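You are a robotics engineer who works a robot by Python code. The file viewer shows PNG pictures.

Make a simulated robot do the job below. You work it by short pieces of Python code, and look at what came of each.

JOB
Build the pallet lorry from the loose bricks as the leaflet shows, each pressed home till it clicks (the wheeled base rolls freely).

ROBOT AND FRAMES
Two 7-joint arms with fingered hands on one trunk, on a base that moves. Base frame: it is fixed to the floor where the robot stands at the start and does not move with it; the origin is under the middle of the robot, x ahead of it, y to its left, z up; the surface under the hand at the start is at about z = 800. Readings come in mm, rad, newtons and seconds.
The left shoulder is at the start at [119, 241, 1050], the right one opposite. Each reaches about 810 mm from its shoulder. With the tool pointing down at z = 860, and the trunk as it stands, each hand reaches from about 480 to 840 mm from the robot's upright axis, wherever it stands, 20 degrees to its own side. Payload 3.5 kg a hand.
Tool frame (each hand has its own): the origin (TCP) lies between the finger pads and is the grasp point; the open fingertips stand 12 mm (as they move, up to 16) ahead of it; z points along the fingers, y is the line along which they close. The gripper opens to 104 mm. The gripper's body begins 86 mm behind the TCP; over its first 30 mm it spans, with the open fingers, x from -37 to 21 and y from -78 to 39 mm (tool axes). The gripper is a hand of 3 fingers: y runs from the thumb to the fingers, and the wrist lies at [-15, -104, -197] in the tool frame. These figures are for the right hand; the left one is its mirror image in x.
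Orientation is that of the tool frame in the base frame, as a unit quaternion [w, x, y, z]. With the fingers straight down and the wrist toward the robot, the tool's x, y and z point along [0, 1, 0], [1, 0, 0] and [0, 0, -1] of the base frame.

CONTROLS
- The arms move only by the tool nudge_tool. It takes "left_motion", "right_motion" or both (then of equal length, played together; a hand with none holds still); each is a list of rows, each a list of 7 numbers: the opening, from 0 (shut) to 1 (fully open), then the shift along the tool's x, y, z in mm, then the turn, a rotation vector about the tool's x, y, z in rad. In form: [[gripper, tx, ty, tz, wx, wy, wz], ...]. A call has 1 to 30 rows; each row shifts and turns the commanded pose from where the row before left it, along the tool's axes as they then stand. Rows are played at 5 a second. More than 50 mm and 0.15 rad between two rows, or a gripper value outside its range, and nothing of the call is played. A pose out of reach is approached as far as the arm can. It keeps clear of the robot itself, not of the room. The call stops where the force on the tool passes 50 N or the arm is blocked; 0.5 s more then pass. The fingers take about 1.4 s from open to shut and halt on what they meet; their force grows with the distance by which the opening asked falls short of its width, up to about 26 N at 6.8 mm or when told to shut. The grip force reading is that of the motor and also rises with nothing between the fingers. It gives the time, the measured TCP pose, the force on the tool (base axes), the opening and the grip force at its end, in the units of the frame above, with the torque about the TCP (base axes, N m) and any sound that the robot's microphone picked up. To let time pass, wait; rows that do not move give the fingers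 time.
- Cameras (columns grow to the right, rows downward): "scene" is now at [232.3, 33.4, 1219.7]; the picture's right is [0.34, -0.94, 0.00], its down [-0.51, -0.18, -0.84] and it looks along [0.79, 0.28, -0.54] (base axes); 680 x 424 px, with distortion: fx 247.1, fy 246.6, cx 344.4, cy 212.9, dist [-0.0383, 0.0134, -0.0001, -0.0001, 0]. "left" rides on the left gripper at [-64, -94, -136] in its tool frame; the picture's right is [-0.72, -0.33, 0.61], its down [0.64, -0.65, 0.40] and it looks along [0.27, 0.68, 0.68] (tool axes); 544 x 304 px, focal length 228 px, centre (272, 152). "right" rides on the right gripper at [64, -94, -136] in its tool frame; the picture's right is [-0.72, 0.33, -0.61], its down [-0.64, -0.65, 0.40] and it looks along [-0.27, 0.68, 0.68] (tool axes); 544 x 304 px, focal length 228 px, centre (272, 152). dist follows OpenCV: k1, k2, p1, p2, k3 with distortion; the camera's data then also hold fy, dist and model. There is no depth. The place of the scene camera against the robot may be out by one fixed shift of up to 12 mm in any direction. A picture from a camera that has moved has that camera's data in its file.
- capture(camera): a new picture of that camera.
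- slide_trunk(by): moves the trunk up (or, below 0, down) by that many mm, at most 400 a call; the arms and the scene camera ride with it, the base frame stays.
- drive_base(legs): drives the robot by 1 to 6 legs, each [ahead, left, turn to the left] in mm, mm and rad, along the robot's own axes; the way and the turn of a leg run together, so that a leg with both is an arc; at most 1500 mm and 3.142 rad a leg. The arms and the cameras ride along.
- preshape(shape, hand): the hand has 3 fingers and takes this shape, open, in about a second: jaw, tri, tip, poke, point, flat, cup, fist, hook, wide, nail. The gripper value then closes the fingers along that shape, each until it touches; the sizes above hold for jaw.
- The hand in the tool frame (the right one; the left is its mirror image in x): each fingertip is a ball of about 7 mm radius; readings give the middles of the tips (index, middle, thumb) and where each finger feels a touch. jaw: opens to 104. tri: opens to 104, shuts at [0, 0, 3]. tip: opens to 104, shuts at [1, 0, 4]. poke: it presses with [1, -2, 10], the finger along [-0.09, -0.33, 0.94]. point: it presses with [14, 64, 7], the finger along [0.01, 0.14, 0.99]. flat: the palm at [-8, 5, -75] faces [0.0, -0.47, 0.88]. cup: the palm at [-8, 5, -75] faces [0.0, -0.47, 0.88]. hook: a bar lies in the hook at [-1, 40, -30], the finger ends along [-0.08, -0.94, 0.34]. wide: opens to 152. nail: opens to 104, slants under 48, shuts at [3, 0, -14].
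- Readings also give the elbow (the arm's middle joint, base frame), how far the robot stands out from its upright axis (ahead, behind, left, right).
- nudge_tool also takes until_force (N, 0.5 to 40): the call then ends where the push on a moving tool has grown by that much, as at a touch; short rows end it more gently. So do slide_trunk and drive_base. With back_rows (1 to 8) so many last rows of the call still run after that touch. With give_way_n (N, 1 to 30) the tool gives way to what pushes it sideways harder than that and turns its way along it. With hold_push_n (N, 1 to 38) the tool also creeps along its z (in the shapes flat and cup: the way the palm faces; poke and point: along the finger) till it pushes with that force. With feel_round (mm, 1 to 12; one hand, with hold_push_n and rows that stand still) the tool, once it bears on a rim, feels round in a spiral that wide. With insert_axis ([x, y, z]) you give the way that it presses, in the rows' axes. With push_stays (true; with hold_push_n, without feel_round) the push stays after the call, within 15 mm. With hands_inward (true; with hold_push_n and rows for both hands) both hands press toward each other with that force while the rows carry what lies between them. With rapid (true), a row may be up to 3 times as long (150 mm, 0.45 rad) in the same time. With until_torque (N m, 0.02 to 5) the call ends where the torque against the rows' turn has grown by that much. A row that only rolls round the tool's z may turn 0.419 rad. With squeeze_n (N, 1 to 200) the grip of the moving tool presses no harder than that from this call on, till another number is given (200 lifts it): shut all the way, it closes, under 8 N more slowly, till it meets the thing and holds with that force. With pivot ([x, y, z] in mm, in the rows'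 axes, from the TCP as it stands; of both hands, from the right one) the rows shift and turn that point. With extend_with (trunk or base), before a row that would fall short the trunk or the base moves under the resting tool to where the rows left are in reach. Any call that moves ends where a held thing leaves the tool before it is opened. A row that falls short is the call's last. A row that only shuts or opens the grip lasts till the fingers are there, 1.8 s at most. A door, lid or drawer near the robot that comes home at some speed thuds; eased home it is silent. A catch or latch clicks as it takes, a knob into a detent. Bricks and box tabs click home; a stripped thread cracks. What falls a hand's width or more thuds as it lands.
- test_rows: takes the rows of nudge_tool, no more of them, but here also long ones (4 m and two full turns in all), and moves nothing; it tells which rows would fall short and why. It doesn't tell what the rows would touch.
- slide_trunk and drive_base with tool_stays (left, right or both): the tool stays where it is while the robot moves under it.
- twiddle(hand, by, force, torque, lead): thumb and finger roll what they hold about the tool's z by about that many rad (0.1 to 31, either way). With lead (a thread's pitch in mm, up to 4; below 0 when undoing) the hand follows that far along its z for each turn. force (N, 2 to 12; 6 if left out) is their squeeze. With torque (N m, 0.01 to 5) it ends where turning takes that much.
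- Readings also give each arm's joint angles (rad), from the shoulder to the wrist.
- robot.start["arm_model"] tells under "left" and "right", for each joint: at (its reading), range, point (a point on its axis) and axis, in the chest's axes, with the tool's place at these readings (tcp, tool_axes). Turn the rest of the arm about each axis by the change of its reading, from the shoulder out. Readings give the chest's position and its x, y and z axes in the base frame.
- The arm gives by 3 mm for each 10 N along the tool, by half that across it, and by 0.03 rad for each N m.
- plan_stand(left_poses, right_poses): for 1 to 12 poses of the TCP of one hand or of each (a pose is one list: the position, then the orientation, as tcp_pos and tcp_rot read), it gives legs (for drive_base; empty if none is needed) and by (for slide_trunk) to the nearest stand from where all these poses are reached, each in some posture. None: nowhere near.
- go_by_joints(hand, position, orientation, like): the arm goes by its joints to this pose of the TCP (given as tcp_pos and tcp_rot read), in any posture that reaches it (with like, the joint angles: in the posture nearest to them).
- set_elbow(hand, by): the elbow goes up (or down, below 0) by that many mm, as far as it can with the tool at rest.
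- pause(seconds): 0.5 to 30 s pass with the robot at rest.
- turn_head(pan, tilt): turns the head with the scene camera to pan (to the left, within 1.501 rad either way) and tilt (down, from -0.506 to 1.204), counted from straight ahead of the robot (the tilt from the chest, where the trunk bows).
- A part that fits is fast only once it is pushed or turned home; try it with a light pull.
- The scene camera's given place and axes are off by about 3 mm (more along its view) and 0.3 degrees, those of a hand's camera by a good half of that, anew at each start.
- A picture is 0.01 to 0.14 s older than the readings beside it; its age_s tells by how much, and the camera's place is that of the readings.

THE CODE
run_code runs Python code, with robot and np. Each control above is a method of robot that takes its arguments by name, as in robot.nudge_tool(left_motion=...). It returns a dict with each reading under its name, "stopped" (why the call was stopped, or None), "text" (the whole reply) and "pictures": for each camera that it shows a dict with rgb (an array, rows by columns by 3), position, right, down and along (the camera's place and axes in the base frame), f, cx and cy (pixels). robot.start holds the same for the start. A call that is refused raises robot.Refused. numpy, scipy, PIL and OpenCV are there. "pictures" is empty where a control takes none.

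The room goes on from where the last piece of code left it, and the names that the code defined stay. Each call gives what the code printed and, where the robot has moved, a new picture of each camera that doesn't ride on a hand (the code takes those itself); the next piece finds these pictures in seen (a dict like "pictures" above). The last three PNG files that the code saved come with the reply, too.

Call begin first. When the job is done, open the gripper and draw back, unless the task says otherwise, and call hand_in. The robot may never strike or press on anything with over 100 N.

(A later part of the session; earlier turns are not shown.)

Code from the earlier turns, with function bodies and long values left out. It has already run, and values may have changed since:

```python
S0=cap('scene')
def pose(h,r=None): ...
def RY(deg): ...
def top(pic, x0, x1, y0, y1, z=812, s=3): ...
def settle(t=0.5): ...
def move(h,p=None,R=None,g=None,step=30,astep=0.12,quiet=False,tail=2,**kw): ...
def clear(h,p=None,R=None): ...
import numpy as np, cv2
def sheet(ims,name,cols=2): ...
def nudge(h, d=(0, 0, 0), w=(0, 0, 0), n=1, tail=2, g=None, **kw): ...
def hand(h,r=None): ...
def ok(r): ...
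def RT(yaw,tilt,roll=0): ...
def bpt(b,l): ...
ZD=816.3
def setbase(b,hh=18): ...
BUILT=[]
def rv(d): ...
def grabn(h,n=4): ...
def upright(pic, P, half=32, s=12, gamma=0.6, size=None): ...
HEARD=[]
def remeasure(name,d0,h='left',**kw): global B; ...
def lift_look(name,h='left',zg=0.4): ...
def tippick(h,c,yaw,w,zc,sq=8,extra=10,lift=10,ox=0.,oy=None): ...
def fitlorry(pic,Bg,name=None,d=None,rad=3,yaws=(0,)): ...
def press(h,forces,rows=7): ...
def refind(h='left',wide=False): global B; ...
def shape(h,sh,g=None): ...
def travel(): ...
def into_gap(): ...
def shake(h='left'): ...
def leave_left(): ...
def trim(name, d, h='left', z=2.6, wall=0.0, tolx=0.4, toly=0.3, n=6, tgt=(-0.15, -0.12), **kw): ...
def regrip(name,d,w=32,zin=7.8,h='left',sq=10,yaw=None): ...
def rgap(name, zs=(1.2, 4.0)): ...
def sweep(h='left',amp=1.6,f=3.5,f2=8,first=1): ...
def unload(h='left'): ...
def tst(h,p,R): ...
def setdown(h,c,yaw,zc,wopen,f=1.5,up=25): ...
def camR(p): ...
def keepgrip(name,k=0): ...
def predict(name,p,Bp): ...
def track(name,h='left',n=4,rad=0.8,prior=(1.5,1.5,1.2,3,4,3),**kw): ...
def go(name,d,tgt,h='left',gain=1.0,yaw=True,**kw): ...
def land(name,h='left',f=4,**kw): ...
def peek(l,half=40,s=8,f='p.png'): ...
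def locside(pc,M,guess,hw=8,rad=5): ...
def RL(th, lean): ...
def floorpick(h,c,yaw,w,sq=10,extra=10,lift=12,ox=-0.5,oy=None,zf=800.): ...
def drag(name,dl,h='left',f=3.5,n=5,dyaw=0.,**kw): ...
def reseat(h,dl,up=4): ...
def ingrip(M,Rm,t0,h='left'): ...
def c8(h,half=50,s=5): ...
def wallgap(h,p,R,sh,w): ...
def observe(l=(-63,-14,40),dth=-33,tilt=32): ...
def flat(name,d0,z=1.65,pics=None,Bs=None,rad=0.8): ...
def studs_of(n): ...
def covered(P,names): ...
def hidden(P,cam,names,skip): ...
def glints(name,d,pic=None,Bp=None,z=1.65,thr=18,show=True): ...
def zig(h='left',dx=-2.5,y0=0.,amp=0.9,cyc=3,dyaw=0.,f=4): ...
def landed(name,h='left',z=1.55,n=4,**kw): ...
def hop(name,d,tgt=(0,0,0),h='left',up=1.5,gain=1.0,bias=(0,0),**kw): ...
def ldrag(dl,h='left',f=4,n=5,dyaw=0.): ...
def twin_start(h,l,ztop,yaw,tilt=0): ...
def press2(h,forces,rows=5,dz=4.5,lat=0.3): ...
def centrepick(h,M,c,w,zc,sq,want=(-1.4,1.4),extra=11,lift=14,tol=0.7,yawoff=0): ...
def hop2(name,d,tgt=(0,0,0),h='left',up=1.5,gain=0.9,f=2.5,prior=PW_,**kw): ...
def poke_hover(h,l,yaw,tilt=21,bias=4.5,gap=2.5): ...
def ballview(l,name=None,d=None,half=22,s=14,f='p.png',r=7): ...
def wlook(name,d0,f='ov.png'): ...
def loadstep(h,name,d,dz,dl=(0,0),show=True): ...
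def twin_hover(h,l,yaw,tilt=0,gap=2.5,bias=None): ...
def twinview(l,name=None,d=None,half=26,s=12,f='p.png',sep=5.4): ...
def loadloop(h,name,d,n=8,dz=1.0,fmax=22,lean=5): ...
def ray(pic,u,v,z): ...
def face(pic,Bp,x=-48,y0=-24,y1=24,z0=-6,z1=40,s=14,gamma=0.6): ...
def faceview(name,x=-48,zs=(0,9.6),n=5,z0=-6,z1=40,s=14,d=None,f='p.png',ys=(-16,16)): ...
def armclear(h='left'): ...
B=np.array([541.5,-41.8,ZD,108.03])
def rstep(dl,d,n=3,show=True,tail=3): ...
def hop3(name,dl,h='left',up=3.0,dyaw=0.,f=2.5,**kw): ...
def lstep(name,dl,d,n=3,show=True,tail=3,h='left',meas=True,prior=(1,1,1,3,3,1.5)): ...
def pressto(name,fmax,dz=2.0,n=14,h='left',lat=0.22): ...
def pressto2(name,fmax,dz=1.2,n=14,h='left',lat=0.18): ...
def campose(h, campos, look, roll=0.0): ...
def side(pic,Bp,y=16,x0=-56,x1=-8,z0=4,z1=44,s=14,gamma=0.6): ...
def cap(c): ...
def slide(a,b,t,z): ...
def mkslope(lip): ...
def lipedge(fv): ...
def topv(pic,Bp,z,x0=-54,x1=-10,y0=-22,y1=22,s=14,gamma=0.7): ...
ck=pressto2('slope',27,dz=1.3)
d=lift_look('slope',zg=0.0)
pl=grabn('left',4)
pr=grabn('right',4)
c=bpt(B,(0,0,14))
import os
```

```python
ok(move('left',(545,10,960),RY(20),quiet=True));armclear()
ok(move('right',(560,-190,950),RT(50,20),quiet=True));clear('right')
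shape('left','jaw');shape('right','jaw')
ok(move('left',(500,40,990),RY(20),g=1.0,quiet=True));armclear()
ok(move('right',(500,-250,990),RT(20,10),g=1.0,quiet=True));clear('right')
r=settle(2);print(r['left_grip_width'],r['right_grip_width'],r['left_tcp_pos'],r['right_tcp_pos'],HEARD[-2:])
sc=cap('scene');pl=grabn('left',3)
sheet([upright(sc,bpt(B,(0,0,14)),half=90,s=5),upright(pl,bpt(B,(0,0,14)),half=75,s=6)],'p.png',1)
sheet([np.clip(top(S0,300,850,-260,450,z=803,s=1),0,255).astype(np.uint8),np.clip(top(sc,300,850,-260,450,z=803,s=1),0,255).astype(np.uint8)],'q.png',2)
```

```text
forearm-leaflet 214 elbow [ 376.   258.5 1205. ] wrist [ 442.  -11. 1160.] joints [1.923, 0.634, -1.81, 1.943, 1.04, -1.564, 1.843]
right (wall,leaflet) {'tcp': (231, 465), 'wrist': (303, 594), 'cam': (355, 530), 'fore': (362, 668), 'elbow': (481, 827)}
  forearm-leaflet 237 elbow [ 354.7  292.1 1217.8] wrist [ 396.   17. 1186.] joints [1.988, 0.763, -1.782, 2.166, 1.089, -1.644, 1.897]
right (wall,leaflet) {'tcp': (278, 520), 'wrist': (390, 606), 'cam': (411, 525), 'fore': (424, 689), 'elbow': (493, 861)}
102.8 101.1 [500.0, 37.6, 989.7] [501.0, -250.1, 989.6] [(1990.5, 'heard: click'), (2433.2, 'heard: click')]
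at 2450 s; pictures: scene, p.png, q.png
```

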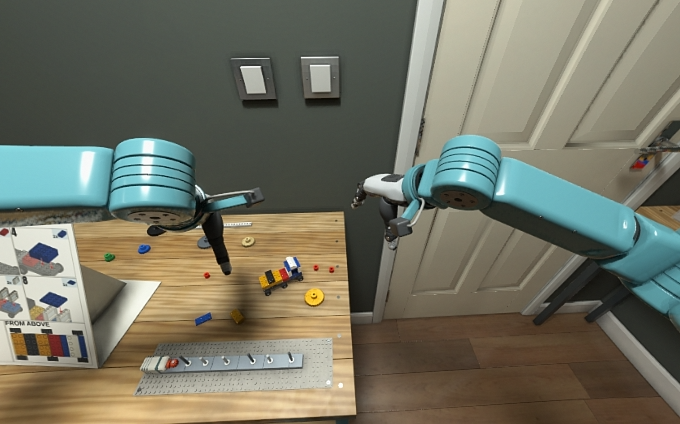

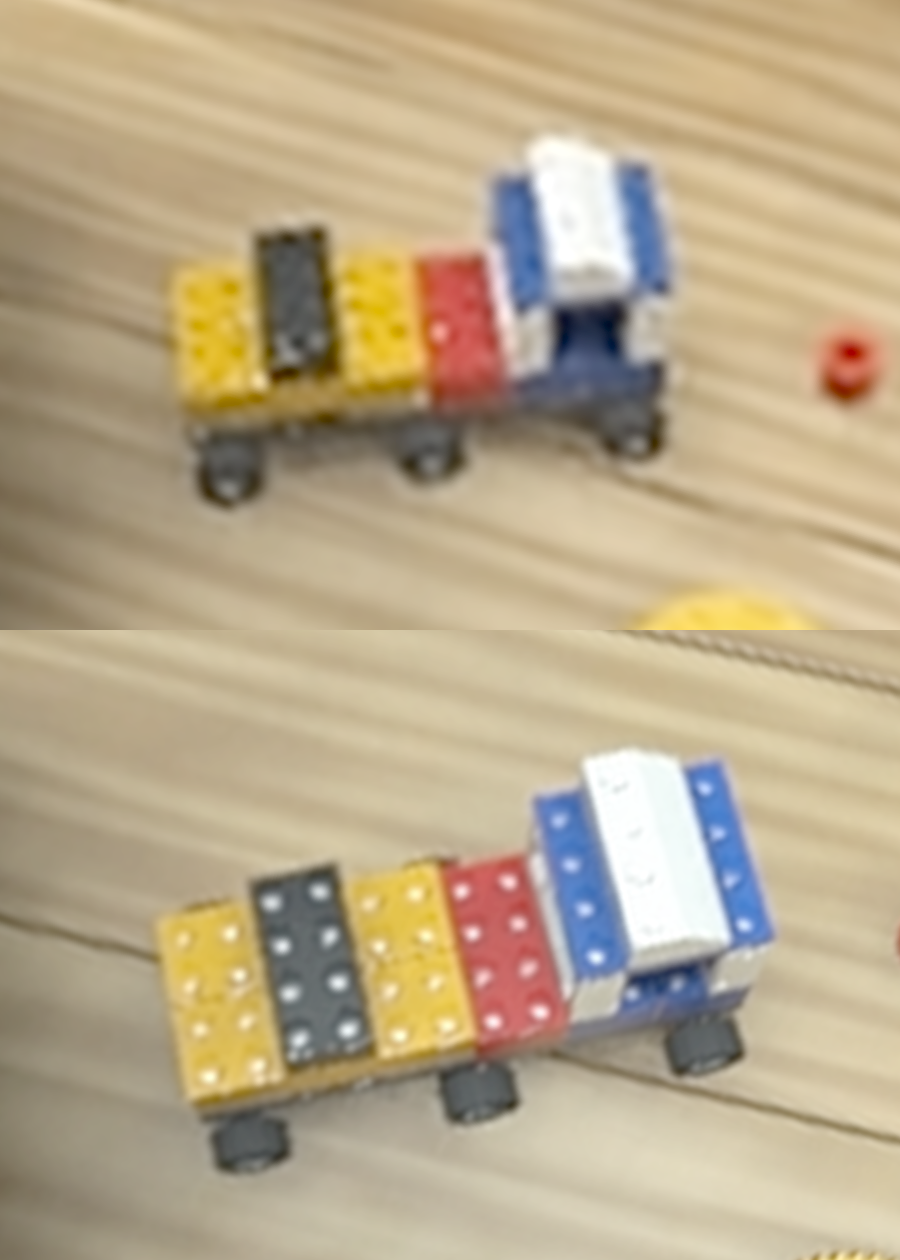

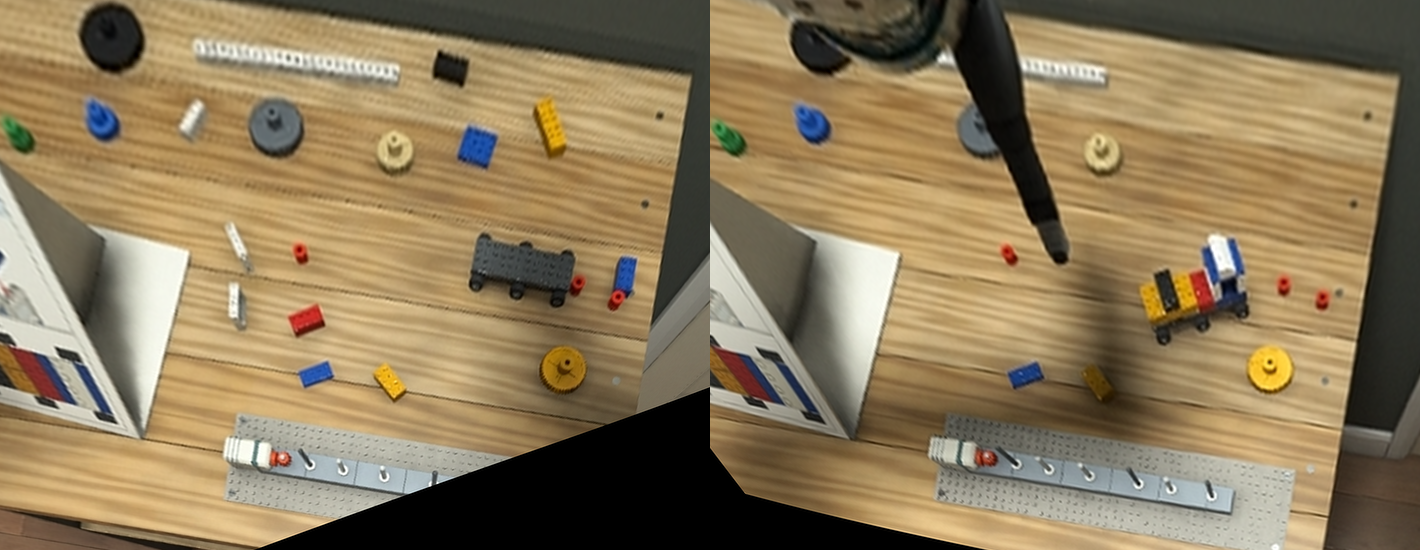

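```python
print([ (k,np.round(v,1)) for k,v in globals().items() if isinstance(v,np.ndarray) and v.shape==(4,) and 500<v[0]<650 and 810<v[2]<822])
s0=dict(S0);s0['mask']=np.ones(np.asarray(S0['rgb']).shape[:2],np.uint8)
s1=dict(sc);s1['mask']=s0['mask']
a=top(S0,520,640,-140,-10,z=812,s=5);b=top(sc,480,600,-110,20,z=812,s=5)
sheet([np.clip(a,0,255).astype(np.uint8),np.clip(b,0,255).astype(np.uint8)],'q.png',2)
x,sd,co=fitlorry(pl,B);print(x,co)
```

```text
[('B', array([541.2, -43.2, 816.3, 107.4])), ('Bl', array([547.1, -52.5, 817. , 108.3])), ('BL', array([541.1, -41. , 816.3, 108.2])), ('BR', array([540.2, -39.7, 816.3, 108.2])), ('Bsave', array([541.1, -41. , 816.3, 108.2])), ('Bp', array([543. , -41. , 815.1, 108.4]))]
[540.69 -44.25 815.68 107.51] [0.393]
at 2450 s; pictures: q.png
```

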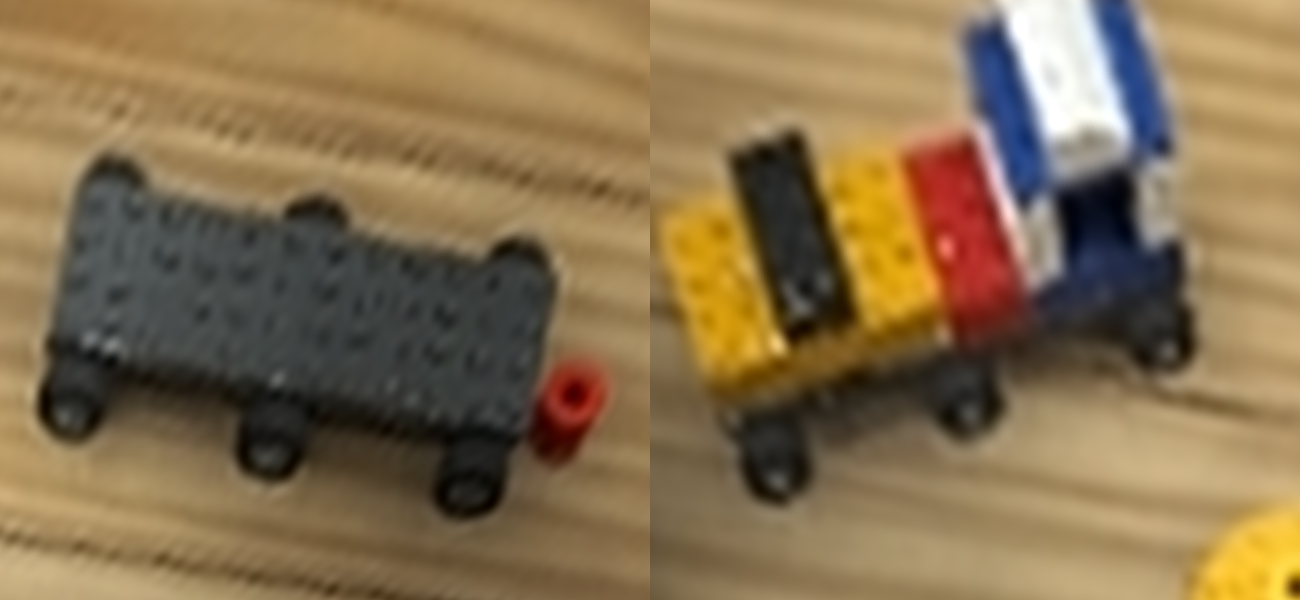

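```python
B=np.r_[x[:2],ZD,x[3]];setbase(B,60)
shape('left','tip',44/104)
c=bpt(B,(9,0,9.0));Rn=RY(B[3]-90)
ok(move('left',c+[0,0,70],Rn,quiet=True));refind('left')
c=bpt(B,(9,0,9.0));tippick('left',c,B[3]-90,32,c[2],sq=8,extra=12,lift=0,ox=-1.4)
sheet([upright(grabn('left',3),bpt(B,(0,0,14)),half=60,s=7)],'p.png',1)
```

```text
lorry [540.38 -44.23 815.81 107.56] [0.363]
at [537.3, -35.7, 830.0] want [536.19 -34.65 828.7 ]
shut [537.5, -35.6, 829.7] [-0.2, 0.8, 0.1] None
  tips [[0.6, 19.9, 3.7], [9.0, -1.9, -59.5], [0.1, -21.8, 3.3]] touch [[0.4, 14.9, 4.0], None, [0.3, -16.8, 3.2]] w 27.8 gf 7.8
at 2466 s; pictures: scene, p.png
```

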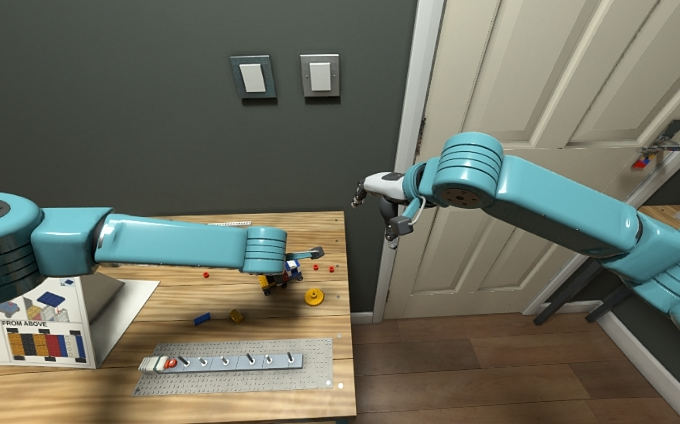

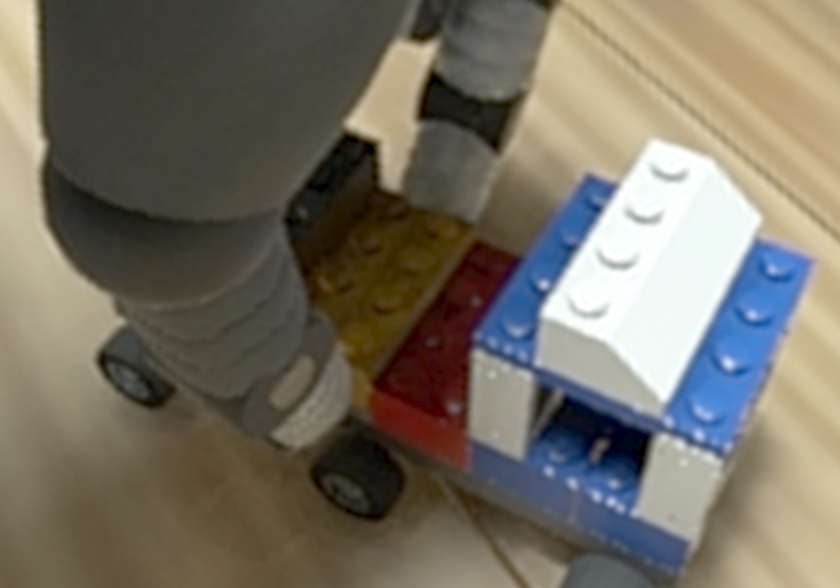

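```python
p0=pose('left')[0]
ok(nudge('left',(0,0,3.5),n=2,tail=1))
P=np.array([569,-48,p0[2]+3.5]);r=move('left',P,RY(B[3]-90-23),step=4,astep=0.04,quiet=True,until_force=4);print(r['left_tcp_pos'],r['stopped']);hand('left');armclear()
r=nudge('left',(0,0,-7),n=12,tail=0,until_force=1.8);print(r['left_tcp_pos'],r['stopped'] is not None);r=settle();print(r['left_mean force'])
r=nudge('left',(0,0,0),g=46/104,tail=3);hand('left')
ok(nudge('left',(0,0,20),n=5,tail=0));ok(nudge('left',(0,0,50),n=4,tail=2))
B=np.array([568,-57,ZD,84.5]);p,x=refind('left',wide=True)
sheet([upright(grabn('left',3),bpt(B,(0,0,14)),half=75,s=6)],'p.png',1)
```

```text
[569.7, -48.8, 832.2] None
  tips [[0.6, 19.9, 3.7], [9.0, -1.9, -59.5], [0.1, -21.8, 3.3]] touch [[-0.1, 16.0, 3.7], None, [0.4, -17.4, 3.3]] w 27.3 gf 8.1
  forearm-leaflet 177 elbow [ 391.2  222.7 1143.2] wrist [ 469.  -23. 1030.] joints [1.716, 0.51, -1.981, 1.714, 0.775, -1.07, 1.613]
[570.0, -48.3, 829.5] True
[-0.3, 0.13, 0.82]
  tips [[0.6, 29.8, 3.6], [8.5, -3.9, -48.2], [-0.2, -31.1, 2.3]] touch None w 44.8 gf 0.1
[(np.float64(0.224), array([568. , -57. , 816.3,  84.5])), (np.float64(0.316), array([568. , -57. , 816.3,  87.5])), (np.float64(0.344), array([570.99, -57.29, 816.3 ,  81.5 ]))]
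lorry [569.1  -57.07 815.04  84.16] [0.37]
at 2479 s; pictures: scene, p.png
```

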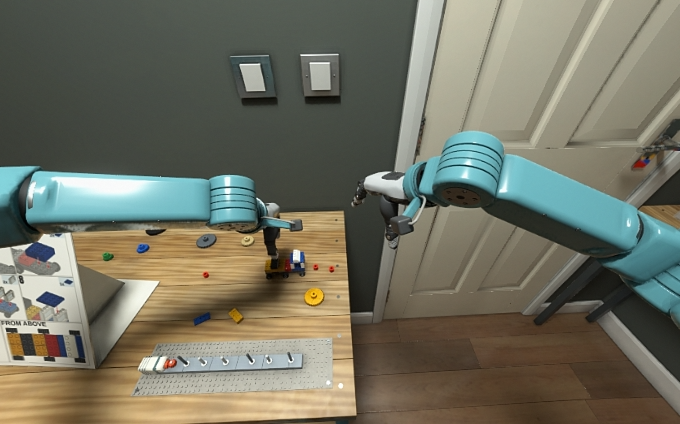

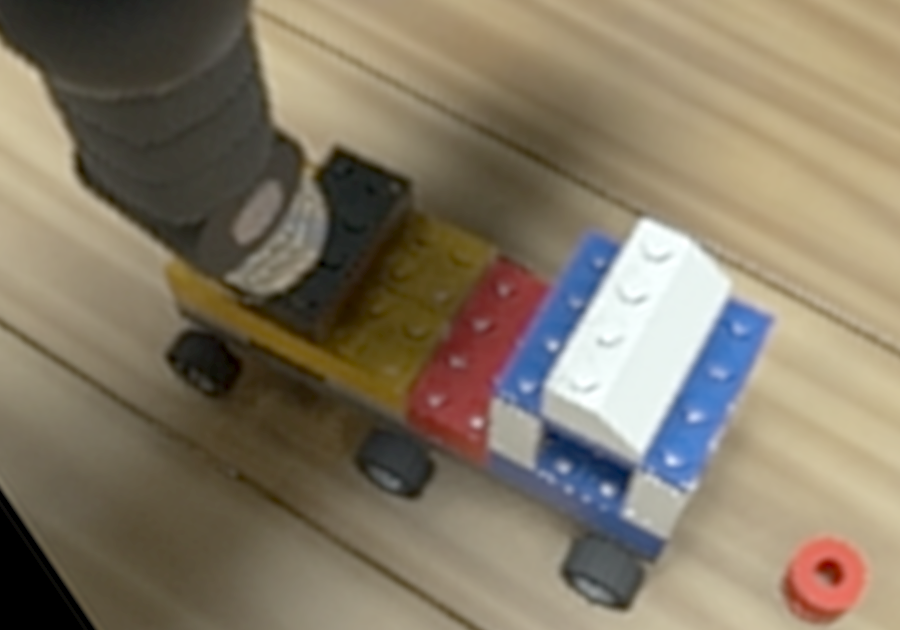

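```python
ok(move('left',(530,10,980),RY(15),quiet=True));shape('left','jaw')
ok(move('left',(500,40,995),RY(20),g=1.0,quiet=True));armclear()
r=settle(3);print(r['left_grip_width'],r['right_grip_width'],r['left_tcp_pos'],r['right_tcp_pos'],len(HEARD))
sc=cap('scene');pl=grabn('left',3);print(fitlorry(pl,B))
sheet([upright(sc,bpt(B,(0,0,14)),half=90,s=5),upright(pl,bpt(B,(0,0,14)),half=75,s=6)],'p.png',1)
```

```text
forearm-leaflet 243 elbow [ 351.8  292.1 1228.1] wrist [ 397.   20. 1190.] joints [2.07, 0.761, -1.833, 2.169, 1.136, -1.616, 1.897]
95.7 101.1 [499.5, 41.0, 992.8] [501.0, -250.1, 989.6] 11
(array([568.63, -56.21, 815.82,  84.41]), array([0.06, 0.02, 0.12, 0.05]), [0.364])
at 2486 s; pictures: scene, p.png
```

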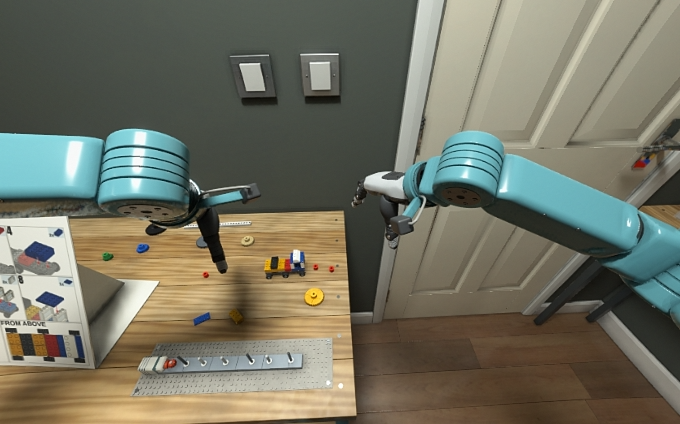

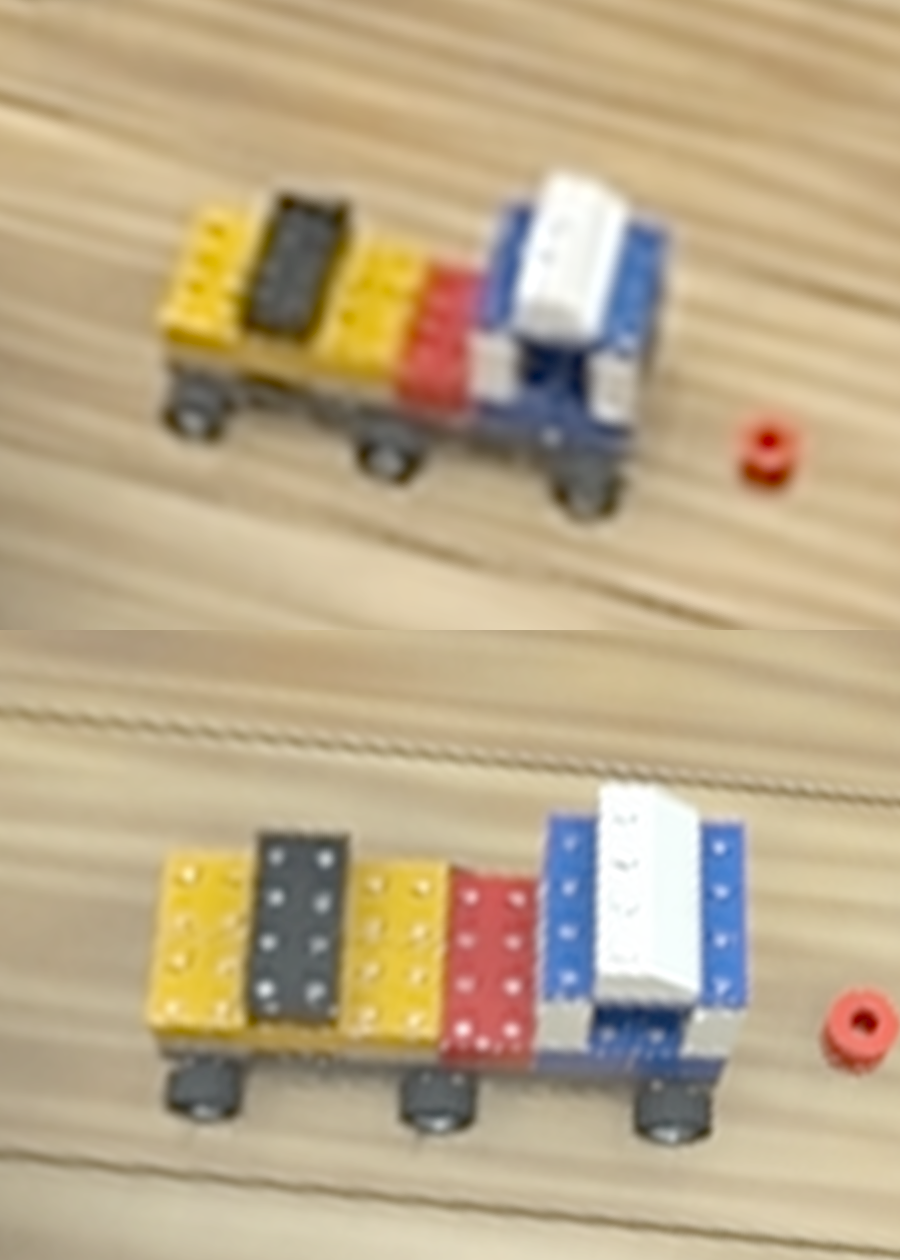

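Request:
hand_in()

```text
Handed in.
```

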